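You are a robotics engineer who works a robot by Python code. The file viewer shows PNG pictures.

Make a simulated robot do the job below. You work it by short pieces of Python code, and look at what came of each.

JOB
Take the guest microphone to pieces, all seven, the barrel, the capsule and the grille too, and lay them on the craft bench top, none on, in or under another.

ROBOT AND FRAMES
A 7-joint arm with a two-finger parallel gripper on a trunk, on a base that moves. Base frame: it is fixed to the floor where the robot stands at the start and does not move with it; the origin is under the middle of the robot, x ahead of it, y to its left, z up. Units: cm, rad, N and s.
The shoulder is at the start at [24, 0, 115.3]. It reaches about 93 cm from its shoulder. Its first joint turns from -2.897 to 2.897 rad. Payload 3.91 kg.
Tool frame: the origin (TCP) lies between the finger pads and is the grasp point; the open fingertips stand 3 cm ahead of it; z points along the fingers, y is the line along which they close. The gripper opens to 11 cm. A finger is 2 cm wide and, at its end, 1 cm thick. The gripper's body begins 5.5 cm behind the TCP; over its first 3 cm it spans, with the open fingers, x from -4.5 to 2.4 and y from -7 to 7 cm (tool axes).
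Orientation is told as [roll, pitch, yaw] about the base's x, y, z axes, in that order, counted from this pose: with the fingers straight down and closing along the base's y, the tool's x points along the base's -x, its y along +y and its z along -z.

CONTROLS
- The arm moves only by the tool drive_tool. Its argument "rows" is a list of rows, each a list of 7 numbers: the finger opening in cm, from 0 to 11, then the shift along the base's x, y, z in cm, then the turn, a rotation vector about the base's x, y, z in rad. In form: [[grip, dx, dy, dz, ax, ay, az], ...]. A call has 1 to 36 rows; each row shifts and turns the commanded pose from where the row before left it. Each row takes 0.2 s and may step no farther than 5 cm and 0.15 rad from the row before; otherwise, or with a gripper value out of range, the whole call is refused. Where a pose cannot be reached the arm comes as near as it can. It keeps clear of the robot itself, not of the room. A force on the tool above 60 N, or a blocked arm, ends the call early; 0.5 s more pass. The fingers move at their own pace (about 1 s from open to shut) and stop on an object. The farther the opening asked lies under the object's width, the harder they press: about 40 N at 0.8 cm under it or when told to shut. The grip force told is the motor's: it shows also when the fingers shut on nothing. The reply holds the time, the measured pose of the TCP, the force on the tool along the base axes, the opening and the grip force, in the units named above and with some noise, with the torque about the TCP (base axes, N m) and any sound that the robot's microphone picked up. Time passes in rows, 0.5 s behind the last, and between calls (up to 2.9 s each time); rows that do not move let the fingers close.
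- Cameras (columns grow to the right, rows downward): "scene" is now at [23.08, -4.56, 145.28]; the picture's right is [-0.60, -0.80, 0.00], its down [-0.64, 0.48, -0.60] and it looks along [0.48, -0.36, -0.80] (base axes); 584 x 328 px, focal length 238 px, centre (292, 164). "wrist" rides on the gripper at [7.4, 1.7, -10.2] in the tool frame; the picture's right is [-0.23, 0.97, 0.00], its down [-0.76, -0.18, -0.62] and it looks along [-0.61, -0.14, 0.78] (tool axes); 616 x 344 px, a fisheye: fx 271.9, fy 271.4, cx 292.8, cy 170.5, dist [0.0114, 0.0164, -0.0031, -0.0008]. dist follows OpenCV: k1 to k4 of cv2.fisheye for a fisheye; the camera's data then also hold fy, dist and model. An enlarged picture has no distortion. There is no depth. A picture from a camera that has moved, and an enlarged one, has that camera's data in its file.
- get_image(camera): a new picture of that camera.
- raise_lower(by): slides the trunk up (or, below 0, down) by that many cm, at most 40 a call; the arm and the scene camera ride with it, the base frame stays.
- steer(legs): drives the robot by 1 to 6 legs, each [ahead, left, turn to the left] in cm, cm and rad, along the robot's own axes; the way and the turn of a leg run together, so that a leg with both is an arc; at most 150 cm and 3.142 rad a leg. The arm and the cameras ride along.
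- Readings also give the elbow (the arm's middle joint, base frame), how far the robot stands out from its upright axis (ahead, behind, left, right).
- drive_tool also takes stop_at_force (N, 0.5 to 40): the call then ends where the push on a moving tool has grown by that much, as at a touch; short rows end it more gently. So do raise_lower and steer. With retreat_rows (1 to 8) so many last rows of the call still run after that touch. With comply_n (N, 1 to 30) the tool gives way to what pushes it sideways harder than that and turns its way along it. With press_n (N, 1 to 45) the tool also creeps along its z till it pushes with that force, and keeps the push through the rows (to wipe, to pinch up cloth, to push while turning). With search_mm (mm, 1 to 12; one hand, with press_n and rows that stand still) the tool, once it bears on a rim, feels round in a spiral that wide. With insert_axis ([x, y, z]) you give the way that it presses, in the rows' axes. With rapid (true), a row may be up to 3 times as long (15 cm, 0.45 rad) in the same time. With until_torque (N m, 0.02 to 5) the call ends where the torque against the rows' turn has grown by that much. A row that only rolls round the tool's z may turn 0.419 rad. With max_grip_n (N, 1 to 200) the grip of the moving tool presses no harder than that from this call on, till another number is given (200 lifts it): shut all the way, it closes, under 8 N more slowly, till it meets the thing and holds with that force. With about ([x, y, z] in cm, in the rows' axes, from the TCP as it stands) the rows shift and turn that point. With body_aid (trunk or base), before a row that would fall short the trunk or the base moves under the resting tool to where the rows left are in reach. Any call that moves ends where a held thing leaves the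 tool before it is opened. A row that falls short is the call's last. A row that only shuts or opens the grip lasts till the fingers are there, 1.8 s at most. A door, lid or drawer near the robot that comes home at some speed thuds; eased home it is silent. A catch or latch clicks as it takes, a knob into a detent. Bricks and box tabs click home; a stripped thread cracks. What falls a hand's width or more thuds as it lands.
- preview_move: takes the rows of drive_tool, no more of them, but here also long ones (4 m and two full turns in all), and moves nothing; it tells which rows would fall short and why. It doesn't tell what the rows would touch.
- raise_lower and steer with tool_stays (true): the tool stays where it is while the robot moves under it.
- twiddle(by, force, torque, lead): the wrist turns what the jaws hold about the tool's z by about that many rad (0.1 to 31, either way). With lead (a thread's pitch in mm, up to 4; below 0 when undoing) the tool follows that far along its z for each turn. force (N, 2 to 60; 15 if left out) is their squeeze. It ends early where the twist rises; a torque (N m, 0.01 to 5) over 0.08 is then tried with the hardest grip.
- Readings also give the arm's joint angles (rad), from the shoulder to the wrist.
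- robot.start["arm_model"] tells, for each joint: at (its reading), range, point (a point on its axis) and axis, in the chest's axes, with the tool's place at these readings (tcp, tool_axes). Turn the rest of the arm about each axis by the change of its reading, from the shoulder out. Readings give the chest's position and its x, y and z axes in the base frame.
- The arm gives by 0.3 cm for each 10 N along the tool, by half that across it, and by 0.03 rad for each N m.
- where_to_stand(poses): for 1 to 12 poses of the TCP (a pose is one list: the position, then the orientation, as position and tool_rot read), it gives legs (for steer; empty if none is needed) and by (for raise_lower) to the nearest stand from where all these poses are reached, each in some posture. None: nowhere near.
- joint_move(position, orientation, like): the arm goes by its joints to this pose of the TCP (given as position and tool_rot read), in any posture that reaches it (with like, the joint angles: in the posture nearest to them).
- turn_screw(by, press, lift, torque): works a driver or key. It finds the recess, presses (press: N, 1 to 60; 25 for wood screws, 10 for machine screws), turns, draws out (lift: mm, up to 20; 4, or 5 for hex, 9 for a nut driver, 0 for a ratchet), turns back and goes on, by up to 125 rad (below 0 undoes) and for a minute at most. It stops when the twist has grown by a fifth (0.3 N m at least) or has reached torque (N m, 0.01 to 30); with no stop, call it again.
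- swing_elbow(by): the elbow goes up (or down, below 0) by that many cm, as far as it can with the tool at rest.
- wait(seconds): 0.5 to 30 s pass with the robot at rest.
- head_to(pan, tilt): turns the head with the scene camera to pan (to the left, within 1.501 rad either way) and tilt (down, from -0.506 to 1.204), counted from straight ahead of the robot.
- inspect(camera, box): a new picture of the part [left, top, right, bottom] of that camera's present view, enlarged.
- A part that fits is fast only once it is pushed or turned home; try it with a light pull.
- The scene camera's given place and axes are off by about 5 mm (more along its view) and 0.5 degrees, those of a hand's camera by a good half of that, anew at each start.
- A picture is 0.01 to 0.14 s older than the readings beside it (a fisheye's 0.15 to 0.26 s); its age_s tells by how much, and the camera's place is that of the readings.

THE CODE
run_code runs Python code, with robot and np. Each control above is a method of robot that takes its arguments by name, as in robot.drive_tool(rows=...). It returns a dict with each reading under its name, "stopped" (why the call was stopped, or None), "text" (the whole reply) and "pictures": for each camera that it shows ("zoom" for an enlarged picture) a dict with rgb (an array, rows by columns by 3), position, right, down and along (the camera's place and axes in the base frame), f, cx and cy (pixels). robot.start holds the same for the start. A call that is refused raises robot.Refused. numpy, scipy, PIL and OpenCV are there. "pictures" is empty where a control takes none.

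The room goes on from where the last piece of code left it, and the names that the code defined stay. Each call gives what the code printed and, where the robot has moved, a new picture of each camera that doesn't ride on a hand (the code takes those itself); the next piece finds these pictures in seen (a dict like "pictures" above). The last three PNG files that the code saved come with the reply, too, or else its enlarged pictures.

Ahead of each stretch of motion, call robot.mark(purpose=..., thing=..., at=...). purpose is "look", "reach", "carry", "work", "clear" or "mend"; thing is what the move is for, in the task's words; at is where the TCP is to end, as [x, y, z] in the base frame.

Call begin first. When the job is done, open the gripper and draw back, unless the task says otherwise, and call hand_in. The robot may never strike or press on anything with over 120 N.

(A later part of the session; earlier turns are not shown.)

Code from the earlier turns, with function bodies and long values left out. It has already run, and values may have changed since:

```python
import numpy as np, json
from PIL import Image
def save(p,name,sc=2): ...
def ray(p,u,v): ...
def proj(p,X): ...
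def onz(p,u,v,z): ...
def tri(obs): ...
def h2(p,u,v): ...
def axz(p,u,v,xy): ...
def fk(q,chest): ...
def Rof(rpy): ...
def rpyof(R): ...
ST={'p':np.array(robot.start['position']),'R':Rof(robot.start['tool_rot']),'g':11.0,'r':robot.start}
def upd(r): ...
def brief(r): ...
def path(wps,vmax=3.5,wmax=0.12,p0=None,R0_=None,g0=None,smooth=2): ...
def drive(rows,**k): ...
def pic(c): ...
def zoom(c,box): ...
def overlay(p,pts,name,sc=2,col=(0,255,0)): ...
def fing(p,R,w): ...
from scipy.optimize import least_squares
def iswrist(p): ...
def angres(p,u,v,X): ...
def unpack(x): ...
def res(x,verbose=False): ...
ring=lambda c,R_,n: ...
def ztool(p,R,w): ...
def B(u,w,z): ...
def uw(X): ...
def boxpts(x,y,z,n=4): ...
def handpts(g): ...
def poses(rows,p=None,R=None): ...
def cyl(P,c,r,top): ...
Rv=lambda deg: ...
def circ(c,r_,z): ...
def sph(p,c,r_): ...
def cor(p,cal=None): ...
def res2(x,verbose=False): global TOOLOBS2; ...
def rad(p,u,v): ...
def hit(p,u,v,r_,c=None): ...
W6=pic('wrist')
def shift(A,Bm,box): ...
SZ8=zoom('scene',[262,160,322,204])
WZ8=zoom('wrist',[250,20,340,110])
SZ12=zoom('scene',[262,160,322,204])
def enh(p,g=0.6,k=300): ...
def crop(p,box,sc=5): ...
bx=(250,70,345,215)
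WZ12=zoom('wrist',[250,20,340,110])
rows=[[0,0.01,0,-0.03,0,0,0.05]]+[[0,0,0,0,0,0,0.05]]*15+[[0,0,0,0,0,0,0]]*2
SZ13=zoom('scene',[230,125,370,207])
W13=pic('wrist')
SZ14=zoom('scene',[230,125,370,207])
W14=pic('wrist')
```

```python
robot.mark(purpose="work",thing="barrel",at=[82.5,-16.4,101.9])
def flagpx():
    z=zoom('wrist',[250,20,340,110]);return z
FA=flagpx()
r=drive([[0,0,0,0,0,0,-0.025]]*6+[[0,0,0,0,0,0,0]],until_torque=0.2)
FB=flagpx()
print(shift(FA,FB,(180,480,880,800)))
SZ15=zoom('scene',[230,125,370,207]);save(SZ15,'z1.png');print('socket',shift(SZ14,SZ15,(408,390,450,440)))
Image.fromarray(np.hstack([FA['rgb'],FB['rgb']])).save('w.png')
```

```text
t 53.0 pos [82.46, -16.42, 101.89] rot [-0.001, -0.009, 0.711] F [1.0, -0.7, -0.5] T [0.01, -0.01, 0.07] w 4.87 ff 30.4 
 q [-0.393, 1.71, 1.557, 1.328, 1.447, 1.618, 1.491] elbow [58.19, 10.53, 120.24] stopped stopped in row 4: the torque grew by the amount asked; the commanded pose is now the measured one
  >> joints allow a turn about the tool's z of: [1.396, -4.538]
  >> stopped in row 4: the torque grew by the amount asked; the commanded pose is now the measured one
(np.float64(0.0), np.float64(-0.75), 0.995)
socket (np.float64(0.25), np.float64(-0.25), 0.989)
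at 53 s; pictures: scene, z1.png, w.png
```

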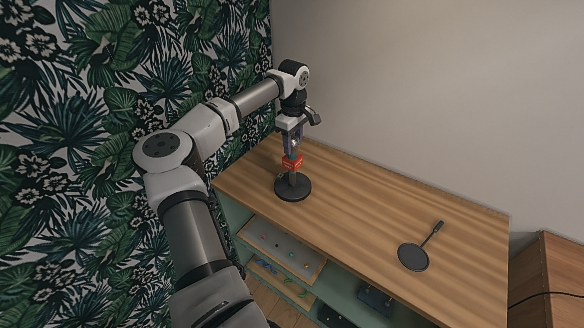

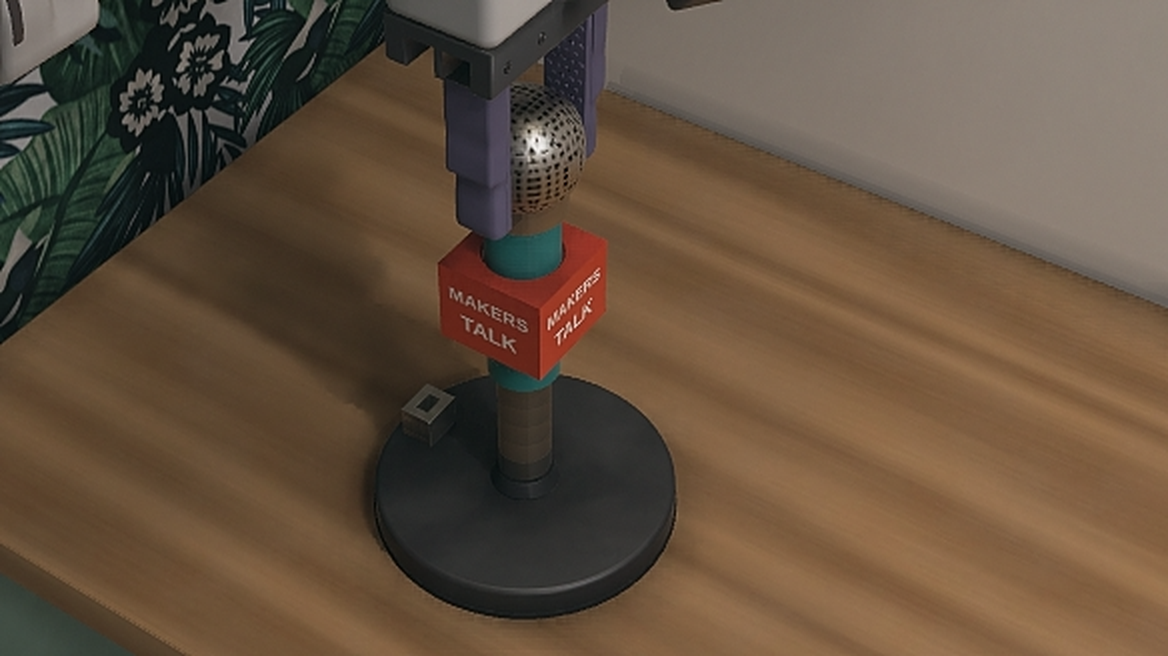

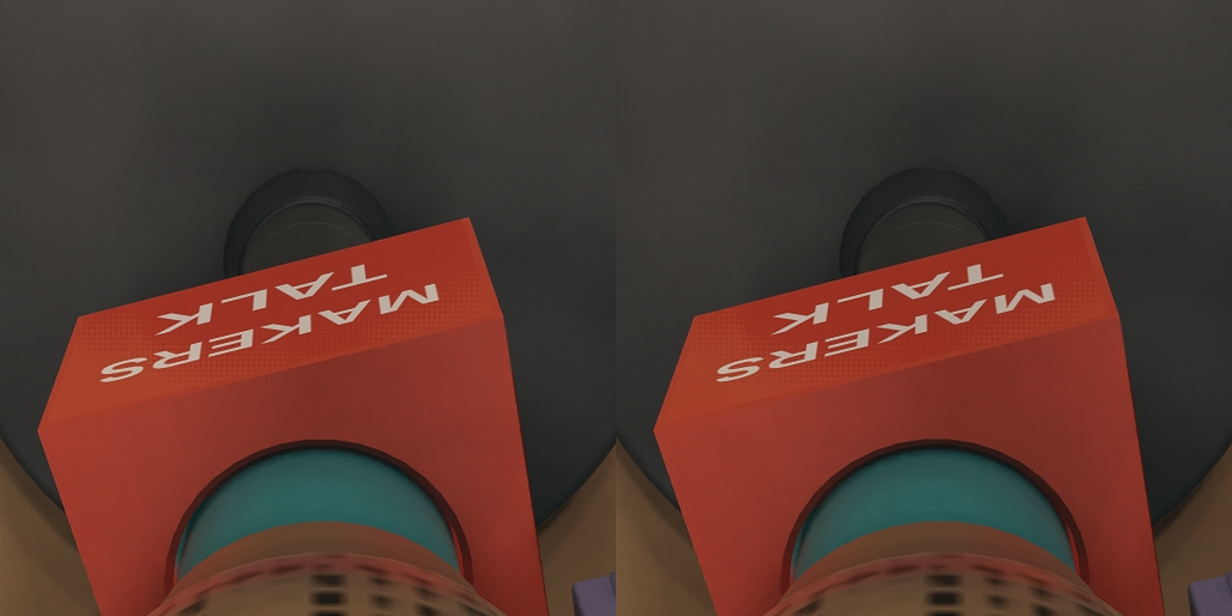

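```python
robot.mark(purpose="work",thing="grille",at=[82.46,-16.42,101.8])
r=drive([[0,0,0,-0.15,0,0,0]]*4+[[0,0,0,0,0,0,0]]*2)
FA=flagpx()
r=drive([[0,0,0,0,0,0,0.2]]+[[0,0,0,0,0,0,0]]*2)
FB=flagpx()
print(shift(FA,FB,(180,480,880,800)))
SZ16=zoom('scene',[230,125,370,207]);save(SZ16,'z1.png')
Image.fromarray(np.hstack([FA['rgb'],FB['rgb']])).save('w.png')
```

```text
t 54.3 pos [82.32, -16.54, 101.75] rot [-0.003, -0.011, 0.711] F [1.1, 0.4, 11.6] T [0.07, 0.03, 0.03] w 4.87 ff 30.4 
 q [-0.393, 1.709, 1.559, 1.328, 1.449, 1.616, 1.491] elbow [58.25, 10.56, 120.28] stopped None
  >> mean force: [1.15, 0.09, 11.14]
  >> joints allow a turn about the tool's z of: [1.396, -4.538]
t 55.0 pos [82.35, -16.58, 101.76] rot [-0.003, -0.011, 0.9] F [2.4, -0.4, 11.0] T [0.02, 0.11, -0.29] w 4.87 ff 30.8 
 q [-0.391, 1.714, 1.564, 1.326, 1.443, 1.611, 1.304] elbow [58.54, 10.15, 120.34] stopped None
  >> mean force: [2.7, -0.46, 11.83]
  >> joints allow a turn about the tool's z of: [1.571, -4.363]
(np.float64(1.0), np.float64(-0.25), 0.989)
at 55 s; pictures: scene, z1.png, w.png
```

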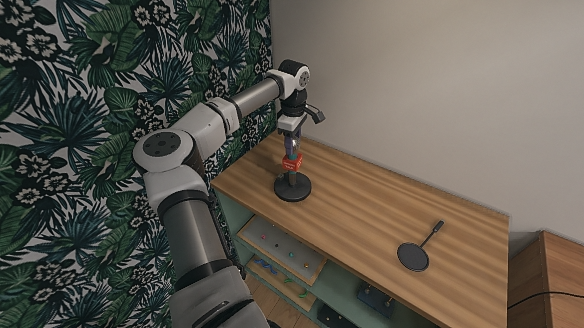

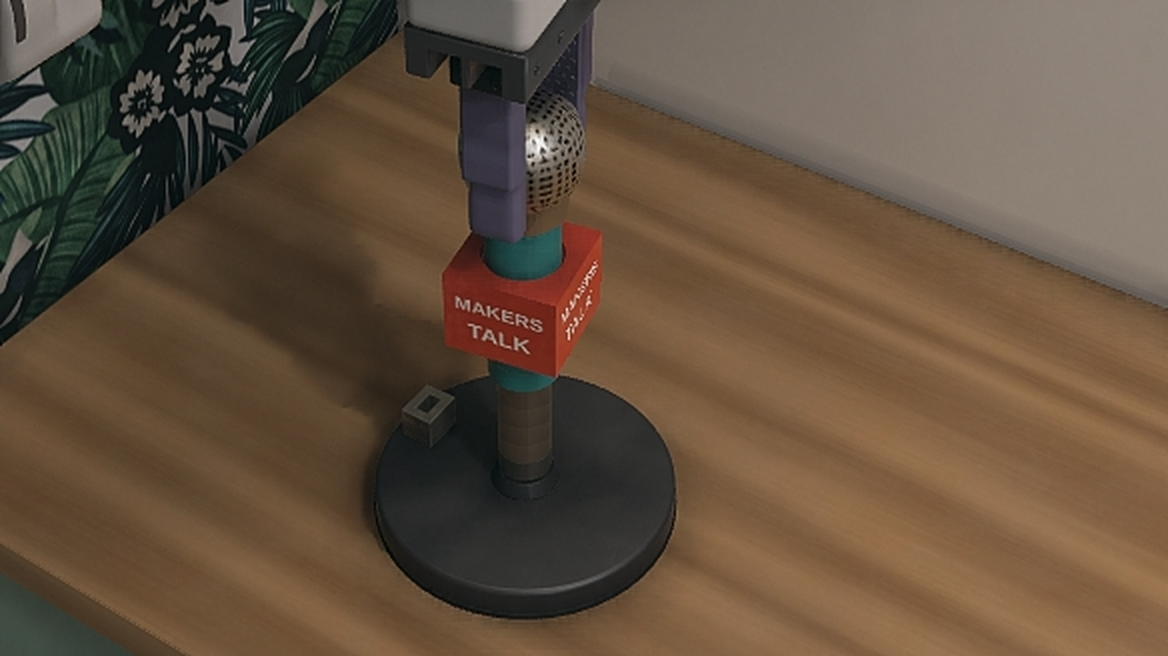

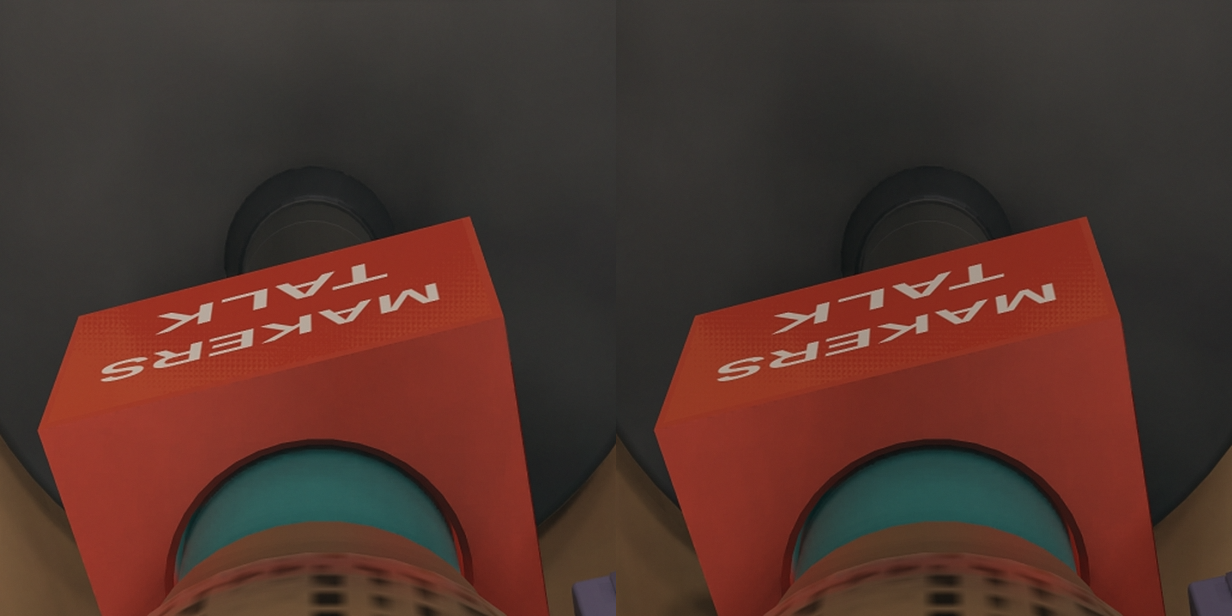

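```python
robot.mark(purpose="work",thing="barrel",at=[82.45,-16.45,102.0])
rows=[[0,0.05,0.03,0.3,0,0,0.12],[0,0.03,0,0.25,0,0,0.2]]+[[0,0,0,0.01,0,0,0.3]]*6+[[0,0,0,0.005,0,0,0.12]]+[[0,0,0,0,0,0,0]]*2
print(robot.preview_move(rows=rows)['text'])
r=drive(rows,until_torque=0.5)
SZ17=zoom('scene',[230,125,370,207]);save(SZ17,'z1.png')
save(pic('wrist'),'w.png')
```

```text
every row is in reach
Traceback (most recent call last):
  File "code38", line 5, in <module>
    r=drive(rows,until_torque=0.5)
  File "code9", line 35, in drive
    r=robot.drive_tool(rows=rows,**k);upd(r);ST['g']=rows[-1][0];brief(r);return r
Refused: row 2 steps farther than a row can; nothing moved
at 55 s; pictures: scene
```

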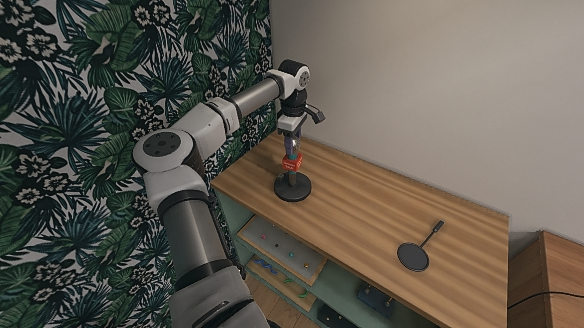

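```python
rows=[[0,0.05,0.03,0.3,0,0,0.1],[0,0.03,0,0.28,0,0,0.145]]+[[0,0,0,0,0,0,0.3]]*6+[[0,0,0,0.03,0,0,0.14]]+[[0,0,0,0,0,0,0]]*2
r=drive(rows,until_torque=0.5)
SZ17=zoom('scene',[230,125,370,207]);save(SZ17,'z1.png')
save(pic('wrist'),'w.png')
```

```text
t 57.3 pos [82.82, -16.32, 101.83] rot [0.0, 0.0, 3.098] F [8.4, -0.5, 2.4] T [-0.04, -0.17, -0.06] w 4.87 ff 30.7 
 q [-0.386, 1.791, 1.662, 1.309, 1.337, 1.543, -0.866] elbow [57.75, 9.84, 122.6] stopped None
  >> mean force: [8.25, -0.64, 2.52]
  >> joints allow a turn about the tool's z of: [3.84, -2.269]
at 57 s; pictures: scene, z1.png, w.png
```

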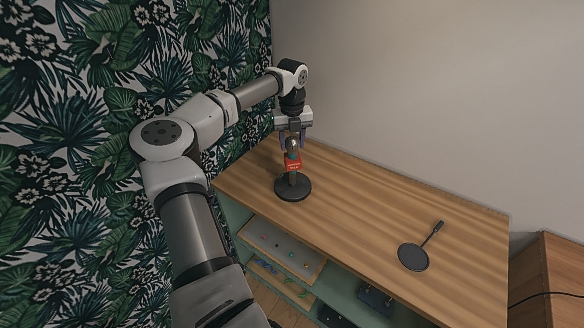

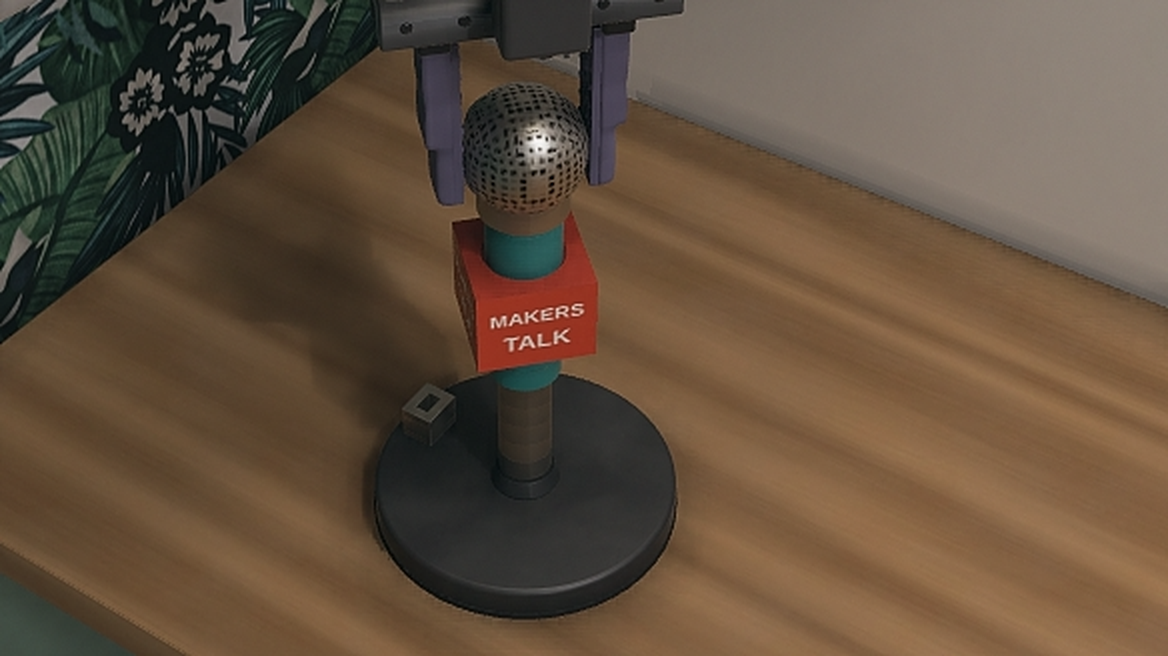

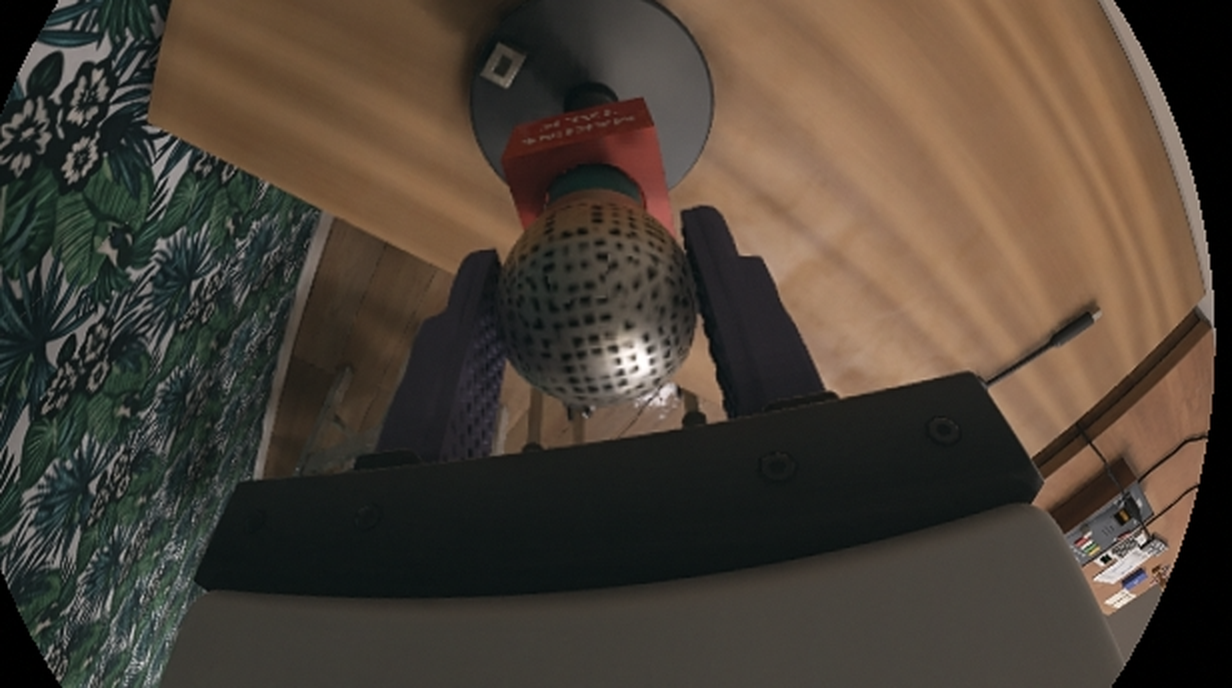

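```python
rows=[[0,0.2,0,0.05,0,0,0],[0,0.05,0,0.12,0,0,0],[0,0,0,0.12,0,0,0],[0,0,0,0.1,0,0,0]]+[[0,0,0,0,0,0,0]]*2
r=drive(rows)
SZ18=zoom('scene',[262,160,322,204]);Image.fromarray(np.hstack([crop(SZ12,bx),crop(SZ18,bx)])).save('z1.png')
```

```text
t 58.6 pos [82.93, -16.35, 101.83] rot [-0.002, -0.006, 3.097] F [2.0, 1.1, -8.3] T [-0.08, -0.09, 0.0] w 4.87 ff 30.8 
 q [-0.38, 1.791, 1.663, 1.297, 1.332, 1.55, -0.86] elbow [57.78, 9.9, 122.63] stopped None
  >> mean force: [2.03, 1.46, -7.57]
  >> joints allow a turn about the tool's z of: [3.84, -2.269]
at 59 s; pictures: scene, z1.png
```

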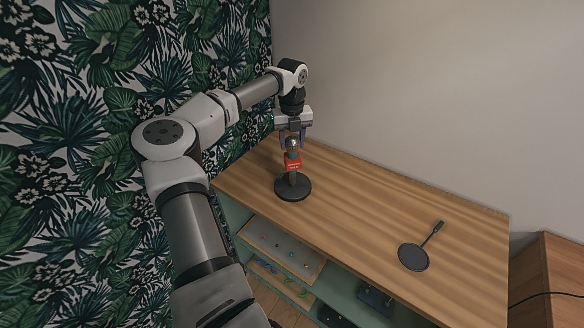

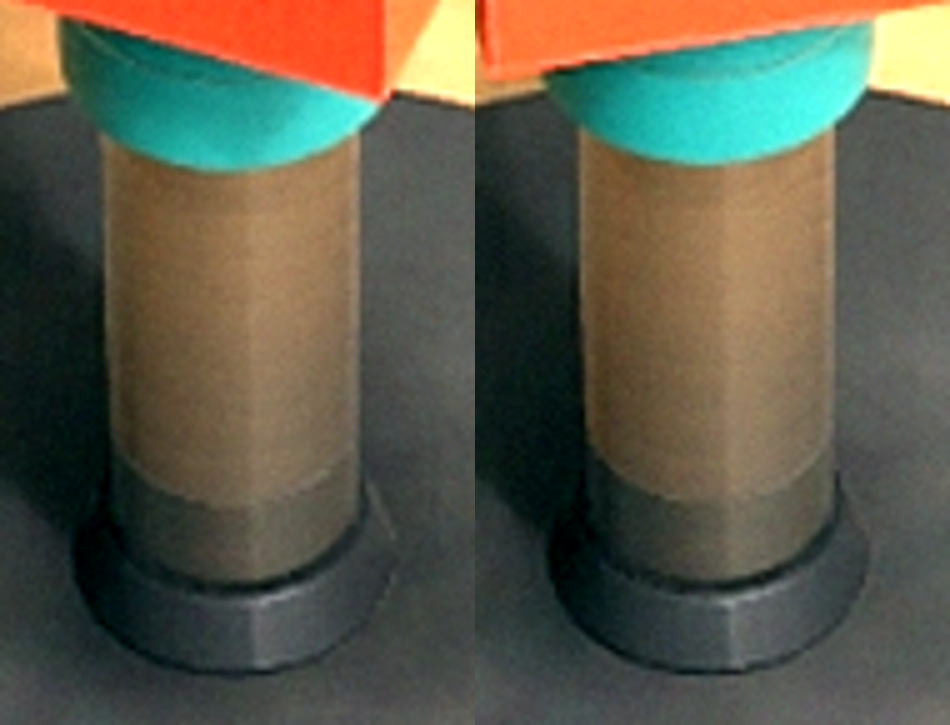

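```python
ab=-0.22*ST['R'][:,0]
rows=[[0,0.03,0.02,-0.04,0,0,0.1]]+[[0,0,0,0.004,0,0,0.147]]*13+[[0,0,0,0,0,0,0.07]]+[[0,0,0,0,0,0,0]]*2
r=drive(rows,about=[float(ab[0]),float(ab[1]),0.0],until_torque=0.4)
SZ19=zoom('scene',[262,160,322,204]);Image.fromarray(np.hstack([crop(SZ12,bx),crop(SZ19,bx)])).save('z1.png')
```

```text
t 62.1 pos [82.54, -15.97, 101.91] rot [-0.001, -0.004, -1.106] F [-0.2, 2.4, -5.7] T [0.01, -0.02, -0.03] w 4.87 ff 30.8 
 q [-0.384, 1.892, 1.794, 1.33, 1.203, 1.436, -2.92] elbow [57.09, 9.47, 125.91] stopped None
  >> mean force: [-0.19, 2.27, -7.41]
  >> joints allow a turn about the tool's z of: [5.934, -0.175]
at 62 s; pictures: scene, z1.png
```

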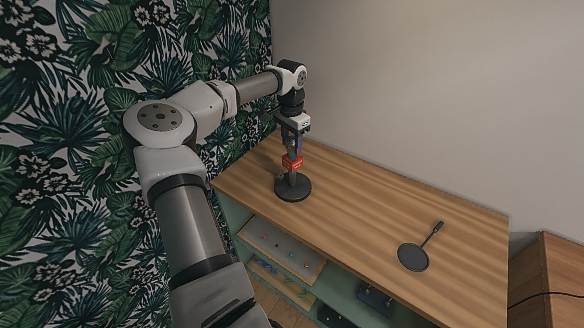

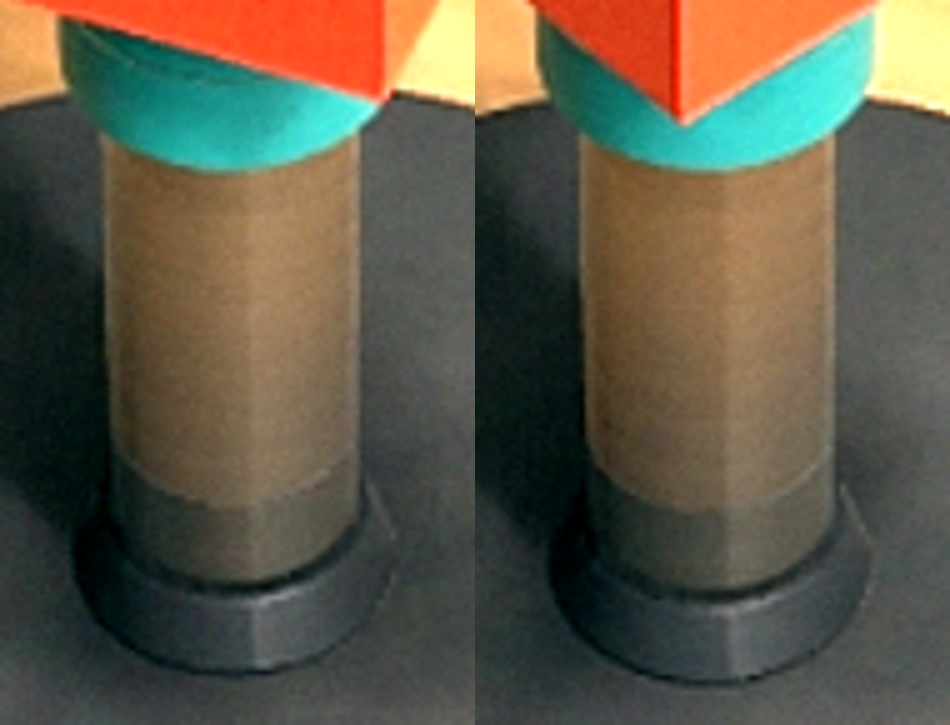

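```python
axn=ST['p']-0.22*ST['R'][:,0];print(axn)
r=drive([[0,0,0.03,-0.2,0,0,0],[5.8,0,0,0,0,0,0],[5.8,0,0,0,0,0,0]])
d=np.r_[axn[:2],101.9]-ST['p'];print(d)
rows=[[5.8,float(d[0]),float(d[1]),float(d[2]),0,0,-0.14]]+[[5.8,0,0,0,0,0,-0.4]]*7+[[5.8,0,0,0,0,0,-0.2]]+[[5.8,0,0,0,0,0,0]]*2
r=drive(rows)
W20=pic('wrist');c=cor(W20)
WZ20=zoom('wrist',[235,85,365,215]);overlay(cor(WZ20),[sph(cor(WZ20),np.r_[axn[:2],101.0],2.5)],'w.png')
```

```text
[ 82.639 -16.167 101.911]
t 63.2 pos [82.54, -16.23, 102.04] rot [-0.001, -0.004, -1.106] F [-0.4, 0.3, 0.4] T [-0.03, -0.02, 0.04] w 5.78 ff 0.1 
 q [-0.38, 1.892, 1.794, 1.326, 1.201, 1.438, -2.92] elbow [57.29, 9.51, 125.84] stopped None
  >> mean force: [0.14, 0.0, -0.55]
  >> joints allow a turn about the tool's z of: [5.934, -0.175]
[ 0.099  0.063 -0.14 ]
t 65.5 pos [82.48, -16.12, 101.85] rot [-0.005, -0.009, 2.037] F [-0.3, -0.4, -0.6] T [-0.01, -0.01, -0.02] w 5.78 ff 0.1 
 q [-0.396, 1.749, 1.607, 1.321, 1.395, 1.585, 0.182] elbow [57.84, 10.0, 121.49] stopped None
  >> mean force: [-0.53, -0.46, 0.0]
  >> joints allow a turn about the tool's z of: [2.793, -3.316]
at 66 s; pictures: scene, w.png
```

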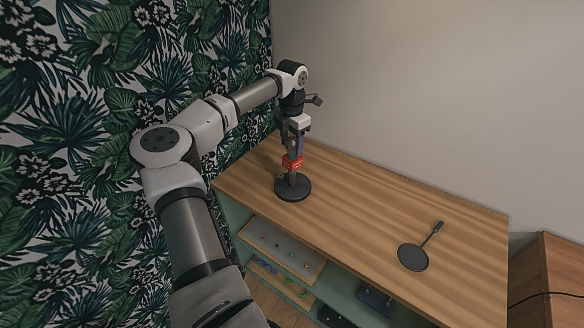

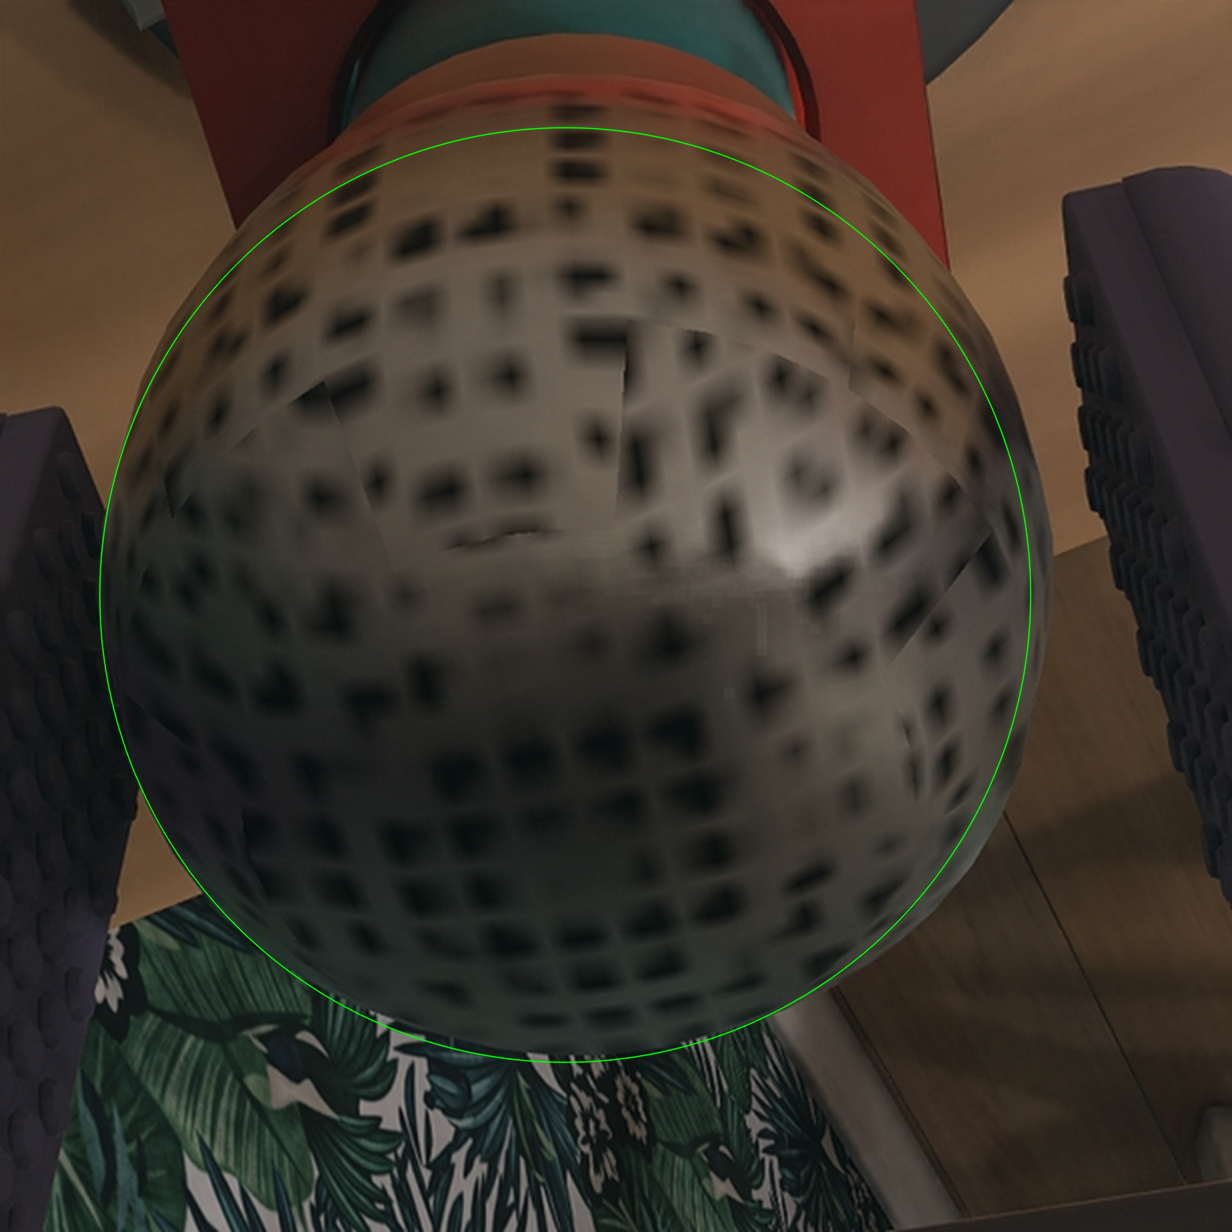

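```python
def fitball(p,l,c0,r_=2.5,z=None):
    q=cor(p);Rr=[ray(*h2(q,u,v)) for u,v in l]
    f=lambda c:[np.linalg.norm(np.cross(c-o,d))-r_ for o,d in Rr]+([] if z is None else [(c[2]-z)*0.3])
    s=least_squares(f,c0);return s.x,np.abs(s.fun).max()
l=[(107,560),(145,380),(238,225),(400,108),(580,73),(800,125),(948,265),(1052,550),(1002,812),(830,985),(580,1055),(380,1015),(205,885),(135,770)]
c1=fitball(WZ20,l,np.r_[axn[:2],101.0]);c2=fitball(WZ20,l,np.r_[axn[:2],101.0],r_=2.53);print(c1,c2,ST['p'],(c2[0]-ST['p'])@ST['R'])
```

```text
(array([ 82.657, -16.553, 101.332]), np.float64(0.05741589904807931)) (array([ 82.636, -16.47 , 101.202]), np.float64(0.05810488987900886)) [ 82.48 -16.12 101.85] [0.389 0.022 0.644]
at 66 s; pictures: none, as the robot has not moved
```

```python
def cr(p,b,sc): return np.array(Image.fromarray(p['rgb'][b[1]:b[3],b[0]:b[2]]).resize(((b[2]-b[0])*sc,(b[3]-b[1])*sc),Image.LANCZOS))
b=(225,0,375,220)
im=np.hstack([cr(W6,b,4),cr(W20,b,4)])
for y in range(0,880,40): im[y,::4]=(0,255,0)
Image.fromarray(im).save('w.png')
SZ20=zoom('scene',[245,120,341,174]);overlay(cor(SZ20),[sph(cor(SZ20),np.r_[axn[:2],101.0],2.5)]+ztool(ST['p'],ST['R'],5.78+.35),'z1.png')
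```

```text
at 66 s; pictures: w.png, z1.png
```

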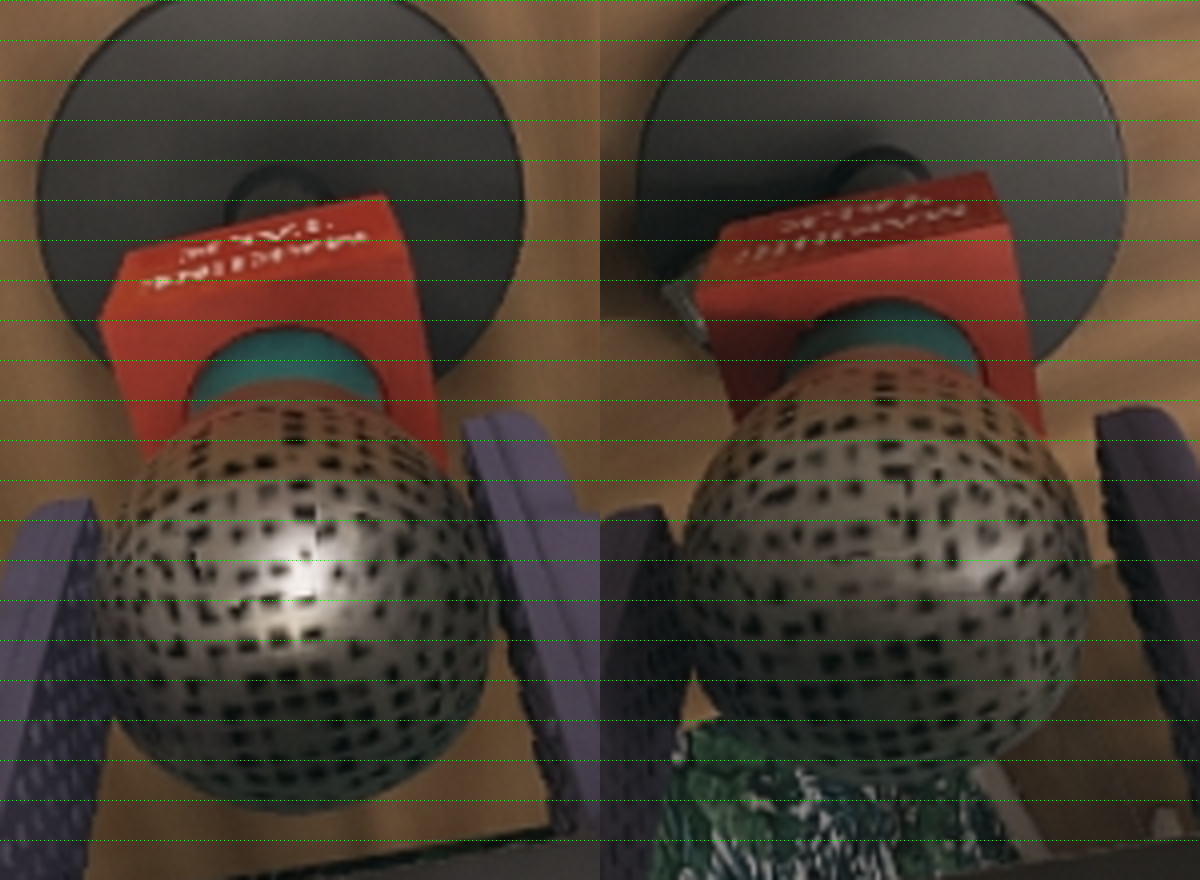

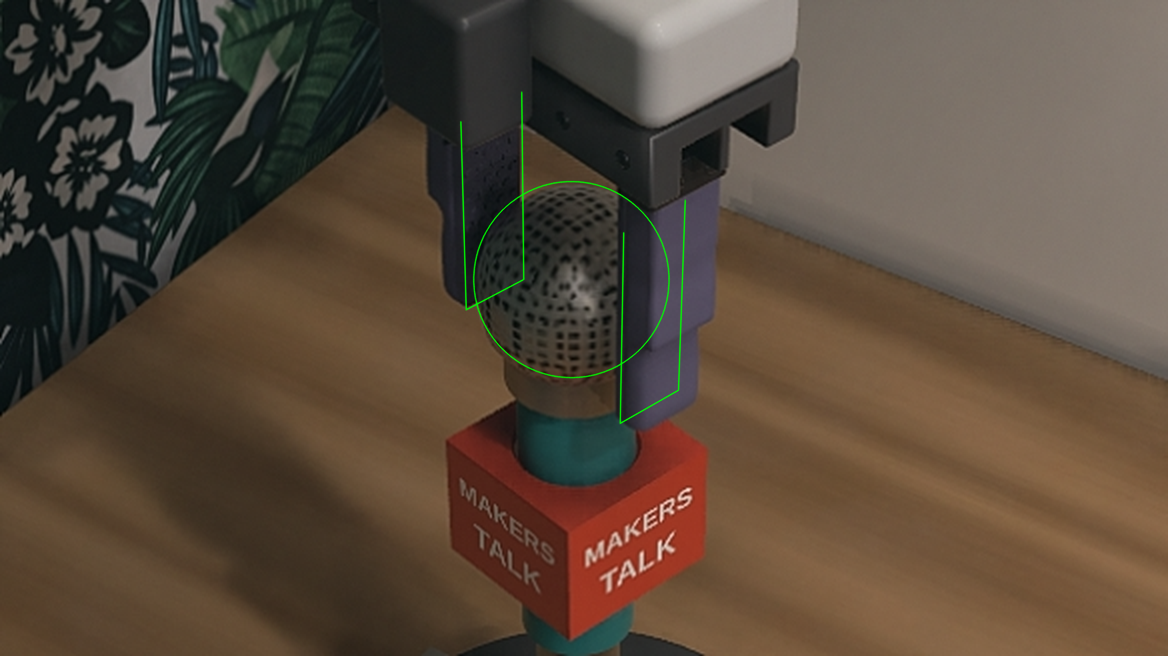

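```python
r=drive([[5.8,0.12,-0.25,0.05,0,0,0]])
r=upd(robot.twiddle(by=-14,force=20,lead=-2));brief(r);ST['g']=0
SZ21=zoom('scene',[230,120,370,202]);save(SZ21,'z1.png')
save(pic('wrist'),'w.png')
```

```text
t 66.0 pos [82.81, -16.29, 101.77] rot [-0.004, -0.007, 2.041] F [0.2, -0.4, 0.1] T [0.0, 0.0, 0.01] w 5.78 ff 0.0 
 q [-0.386, 1.749, 1.609, 1.311, 1.393, 1.587, 0.18] elbow [58.39, 10.41, 121.61] stopped None
  >> joints allow a turn about the tool's z of: [2.793, -3.316]
t 128.8 pos [82.72, -16.41, 102.33] rot [0.003, -0.015, -2.827] F [-0.2, -0.2, -0.3] T [0.02, 0.01, -0.01] w 7.44 ff 0.1 
 q [-0.38, 1.831, 1.712, 1.297, 1.267, 1.513, -1.204] elbow [57.72, 9.62, 124.08] stopped None
  >> mean force: [0.02, -0.05, -0.14]
  >> fingers rolled: -13.998
  >> strokes: 6
at 129 s; pictures: scene, z1.png, w.png
```

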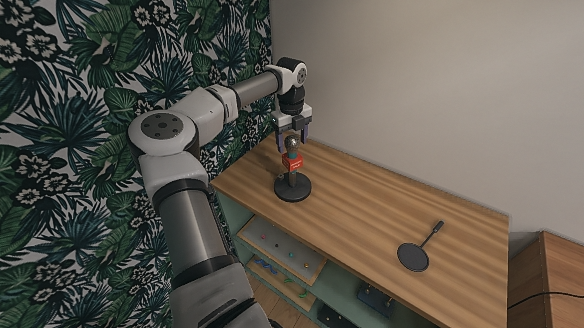

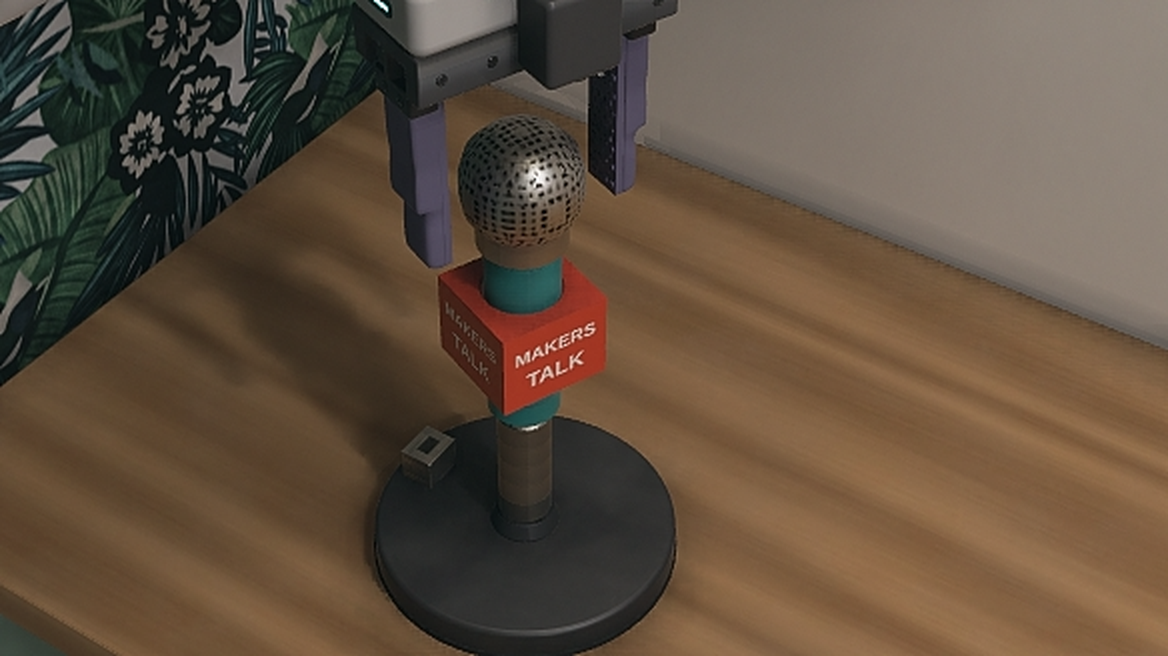

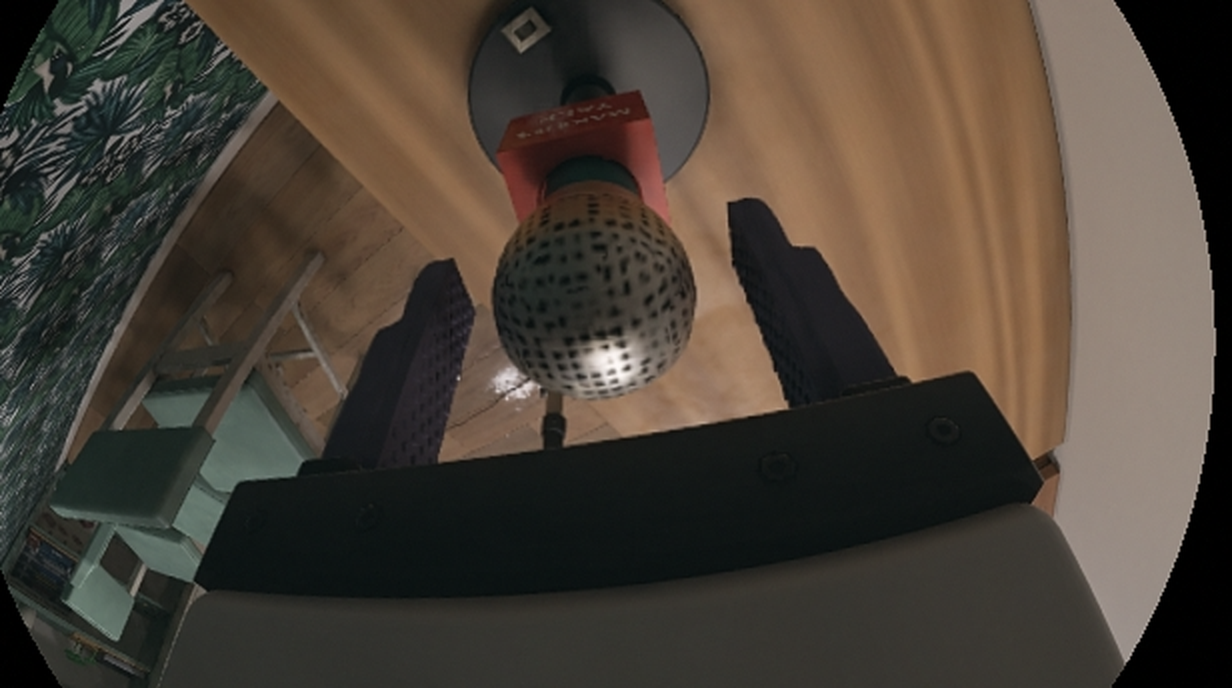

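```python
SZ22=zoom('scene',[262,160,322,204]);Image.fromarray(np.hstack([crop(SZ12,bx),crop(SZ22,bx)])).save('z1.png')
r=drive([[5.4,0,0,0,0,0,0],[0,0,0,0,0,0,0],[0,0,0,0,0,0,0],[0,0,0,0.12,0,0,0],[0,0,0,0.12,0,0,0],[0,0,0,0,0,0,0],[0,0,0,0,0,0,0]],max_grip_n=30)
```

```text
t 131.2 pos [82.73, -16.4, 102.34] rot [0.003, -0.016, -2.827] F [-0.9, -0.3, -4.9] T [-0.04, 0.01, 0.0] w 4.92 ff 27.2 
 q [-0.38, 1.831, 1.71, 1.297, 1.265, 1.515, -1.203] elbow [57.72, 9.62, 124.08] stopped None
  >> mean force: [-0.63, 0.34, -4.78]
  >> joints allow a turn about the tool's z of: [4.189, -1.92]
at 131 s; pictures: scene, z1.png
```

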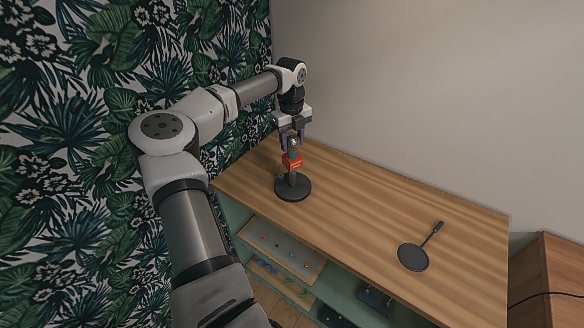

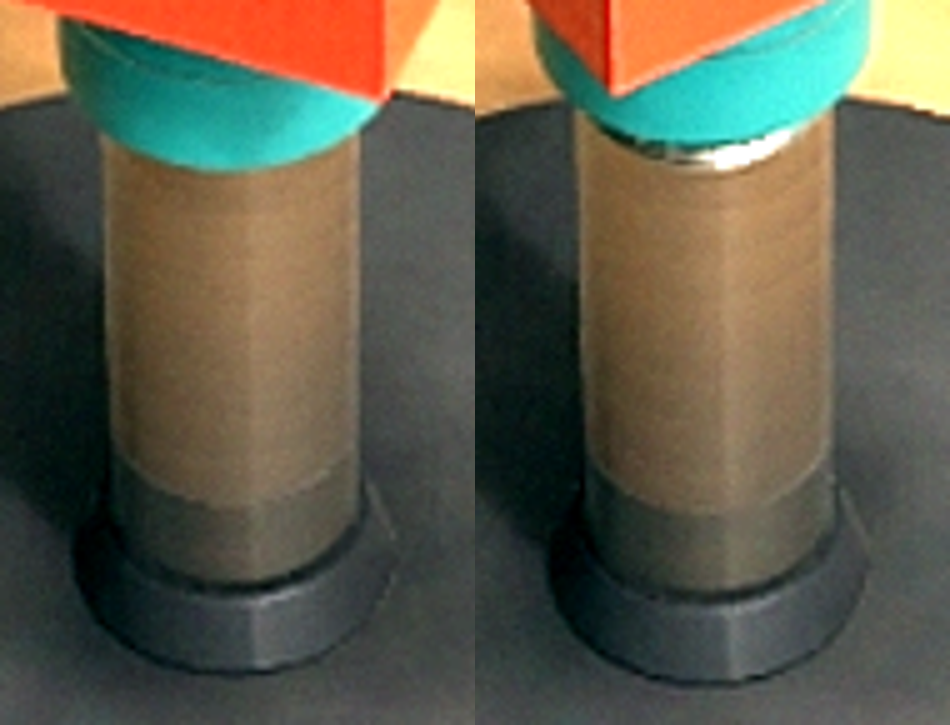

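```python
rows=[[0,0,0,0.03,0,0,0.14]]+[[0,0,0,0,0,0,0.35]]*4+[[0,0,0,0.03,0,0,0.14]]+[[0,0,0,0,0,0,0]]*3
r=drive(rows)
```

```text
t 133.1 pos [82.65, -16.25, 102.37] rot [-0.001, -0.012, -1.145] F [-4.1, 1.5, -5.6] T [0.06, -0.03, -0.07] w 4.92 ff 27.6 
 q [-0.367, 1.943, 1.859, 1.319, 1.127, 1.393, -2.855] elbow [56.8, 9.18, 127.33] stopped None
  >> mean force: [-4.1, 1.2, -5.95]
  >> joints allow a turn about the tool's z of: [5.934, -0.175]
at 133 s; pictures: scene
```

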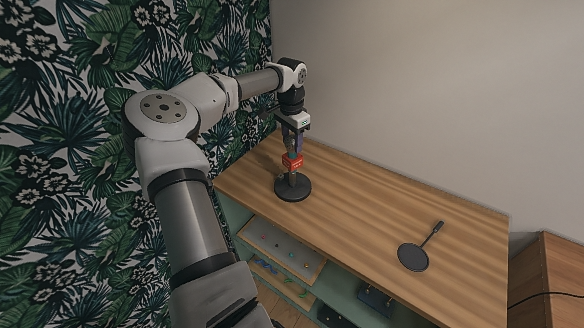

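```python
def rollrows(g,a,step=0.4):
    n=int(np.ceil(abs(a)/step));return [[g,0,0,0,0,0,a/n]]*n
def still(g,n): return [[g,0,0,0,0,0,0]]*n
def stroke(wopen,back=5.6,fwd=5.6,relax=-0.2,dxy=(0,0),pull=0.28,grip=30,rise=0.1):
    r=drive([[0,0,0,relax,0,0,0],[wopen,0,0,0,0,0,0],[wopen,dxy[0],dxy[1],0,0,0,-0.1]]+rollrows(wopen,-(back-0.1)))
    r=drive([[0,0,0,0,0,0,0],[0,0,0,0,0,0,0],[0,0,0,pull,0,0,0.1]]+rollrows(0,fwd-0.2)+[[0,0,0,rise,0,0,0.1]]+still(0,3),max_grip_n=grip)
    return r
r=stroke(5.8,dxy=(-0.05,0.02))
SZ22=zoom('scene',[262,160,322,204]);Image.fromarray(np.hstack([crop(SZ12,bx),crop(SZ22,bx)])).save('z1.png')
```

```text
t 137.3 pos [82.68, -16.31, 102.57] rot [-0.003, -0.016, -0.467] F [-0.5, -0.4, 0.2] T [-0.01, 0.0, -0.02] w 5.79 ff 0.0 
 q [-0.401, 1.703, 1.532, 1.325, 1.454, 1.623, 2.679] elbow [58.06, 10.63, 120.39] stopped None
  >> joints allow a turn about the tool's z of: [0.175, -5.76]
t 142.3 pos [82.65, -16.17, 102.63] rot [-0.001, -0.019, -1.143] F [0.3, -0.3, -2.7] T [0.02, -0.02, 0.02] w 4.87 ff 26.6 
 q [-0.375, 1.939, 1.845, 1.326, 1.136, 1.393, -2.862] elbow [56.48, 9.23, 127.36] stopped None
  >> mean force: [0.12, -0.24, -2.44]
  >> joints allow a turn about the tool's z of: [5.934, -0.175]
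at 142 s; pictures: scene, z1.png
```

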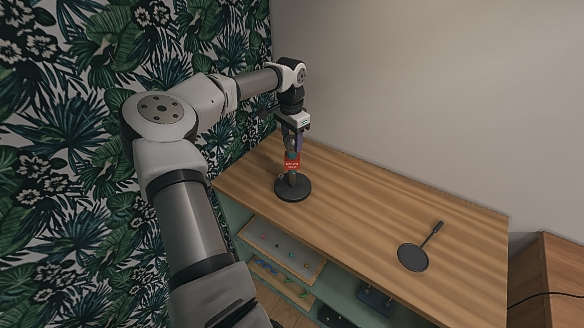

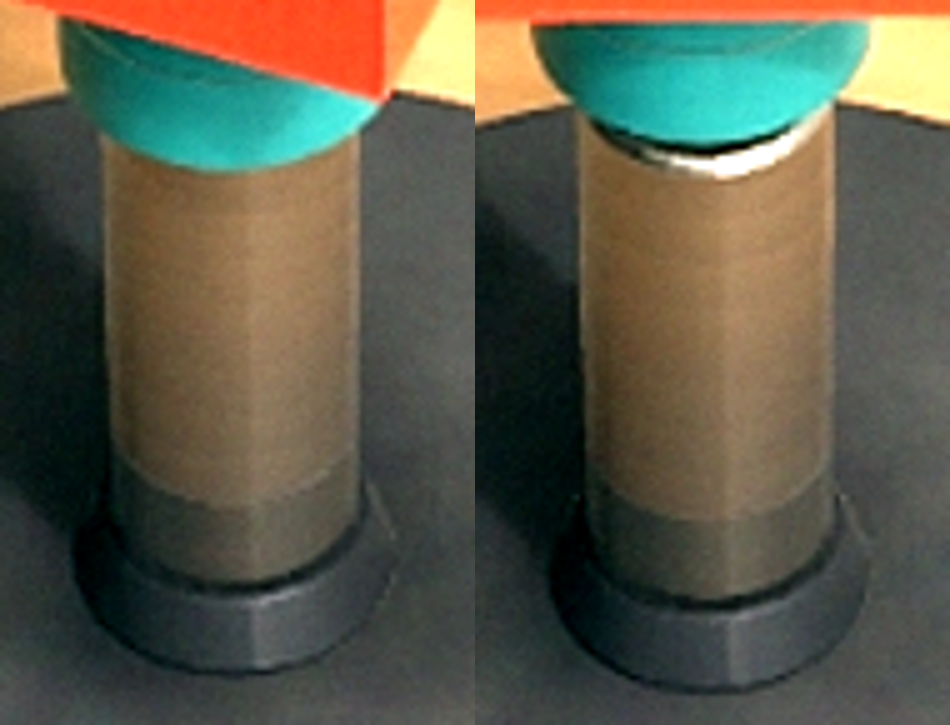

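```python
r=drive([[0,0,0,0.15,0,0,0]]*4+still(0,2),stop_at_force=6)
SZ22=zoom('scene',[262,160,322,204]);Image.fromarray(np.hstack([crop(SZ12,bx),crop(SZ22,bx)])).save('z1.png')
```

```text
t 143.7 pos [82.63, -16.36, 103.44] rot [-0.001, -0.019, -1.143] F [0.8, -1.1, -2.6] T [-0.01, 0.0, -0.01] w 4.87 ff 27.7 
 q [-0.377, 1.95, 1.838, 1.323, 1.129, 1.403, -2.859] elbow [56.73, 9.08, 127.75] stopped None
  >> mean force: [0.11, 0.22, -2.67]
  >> joints allow a turn about the tool's z of: [5.934, -0.175]
at 144 s; pictures: scene, z1.png
```

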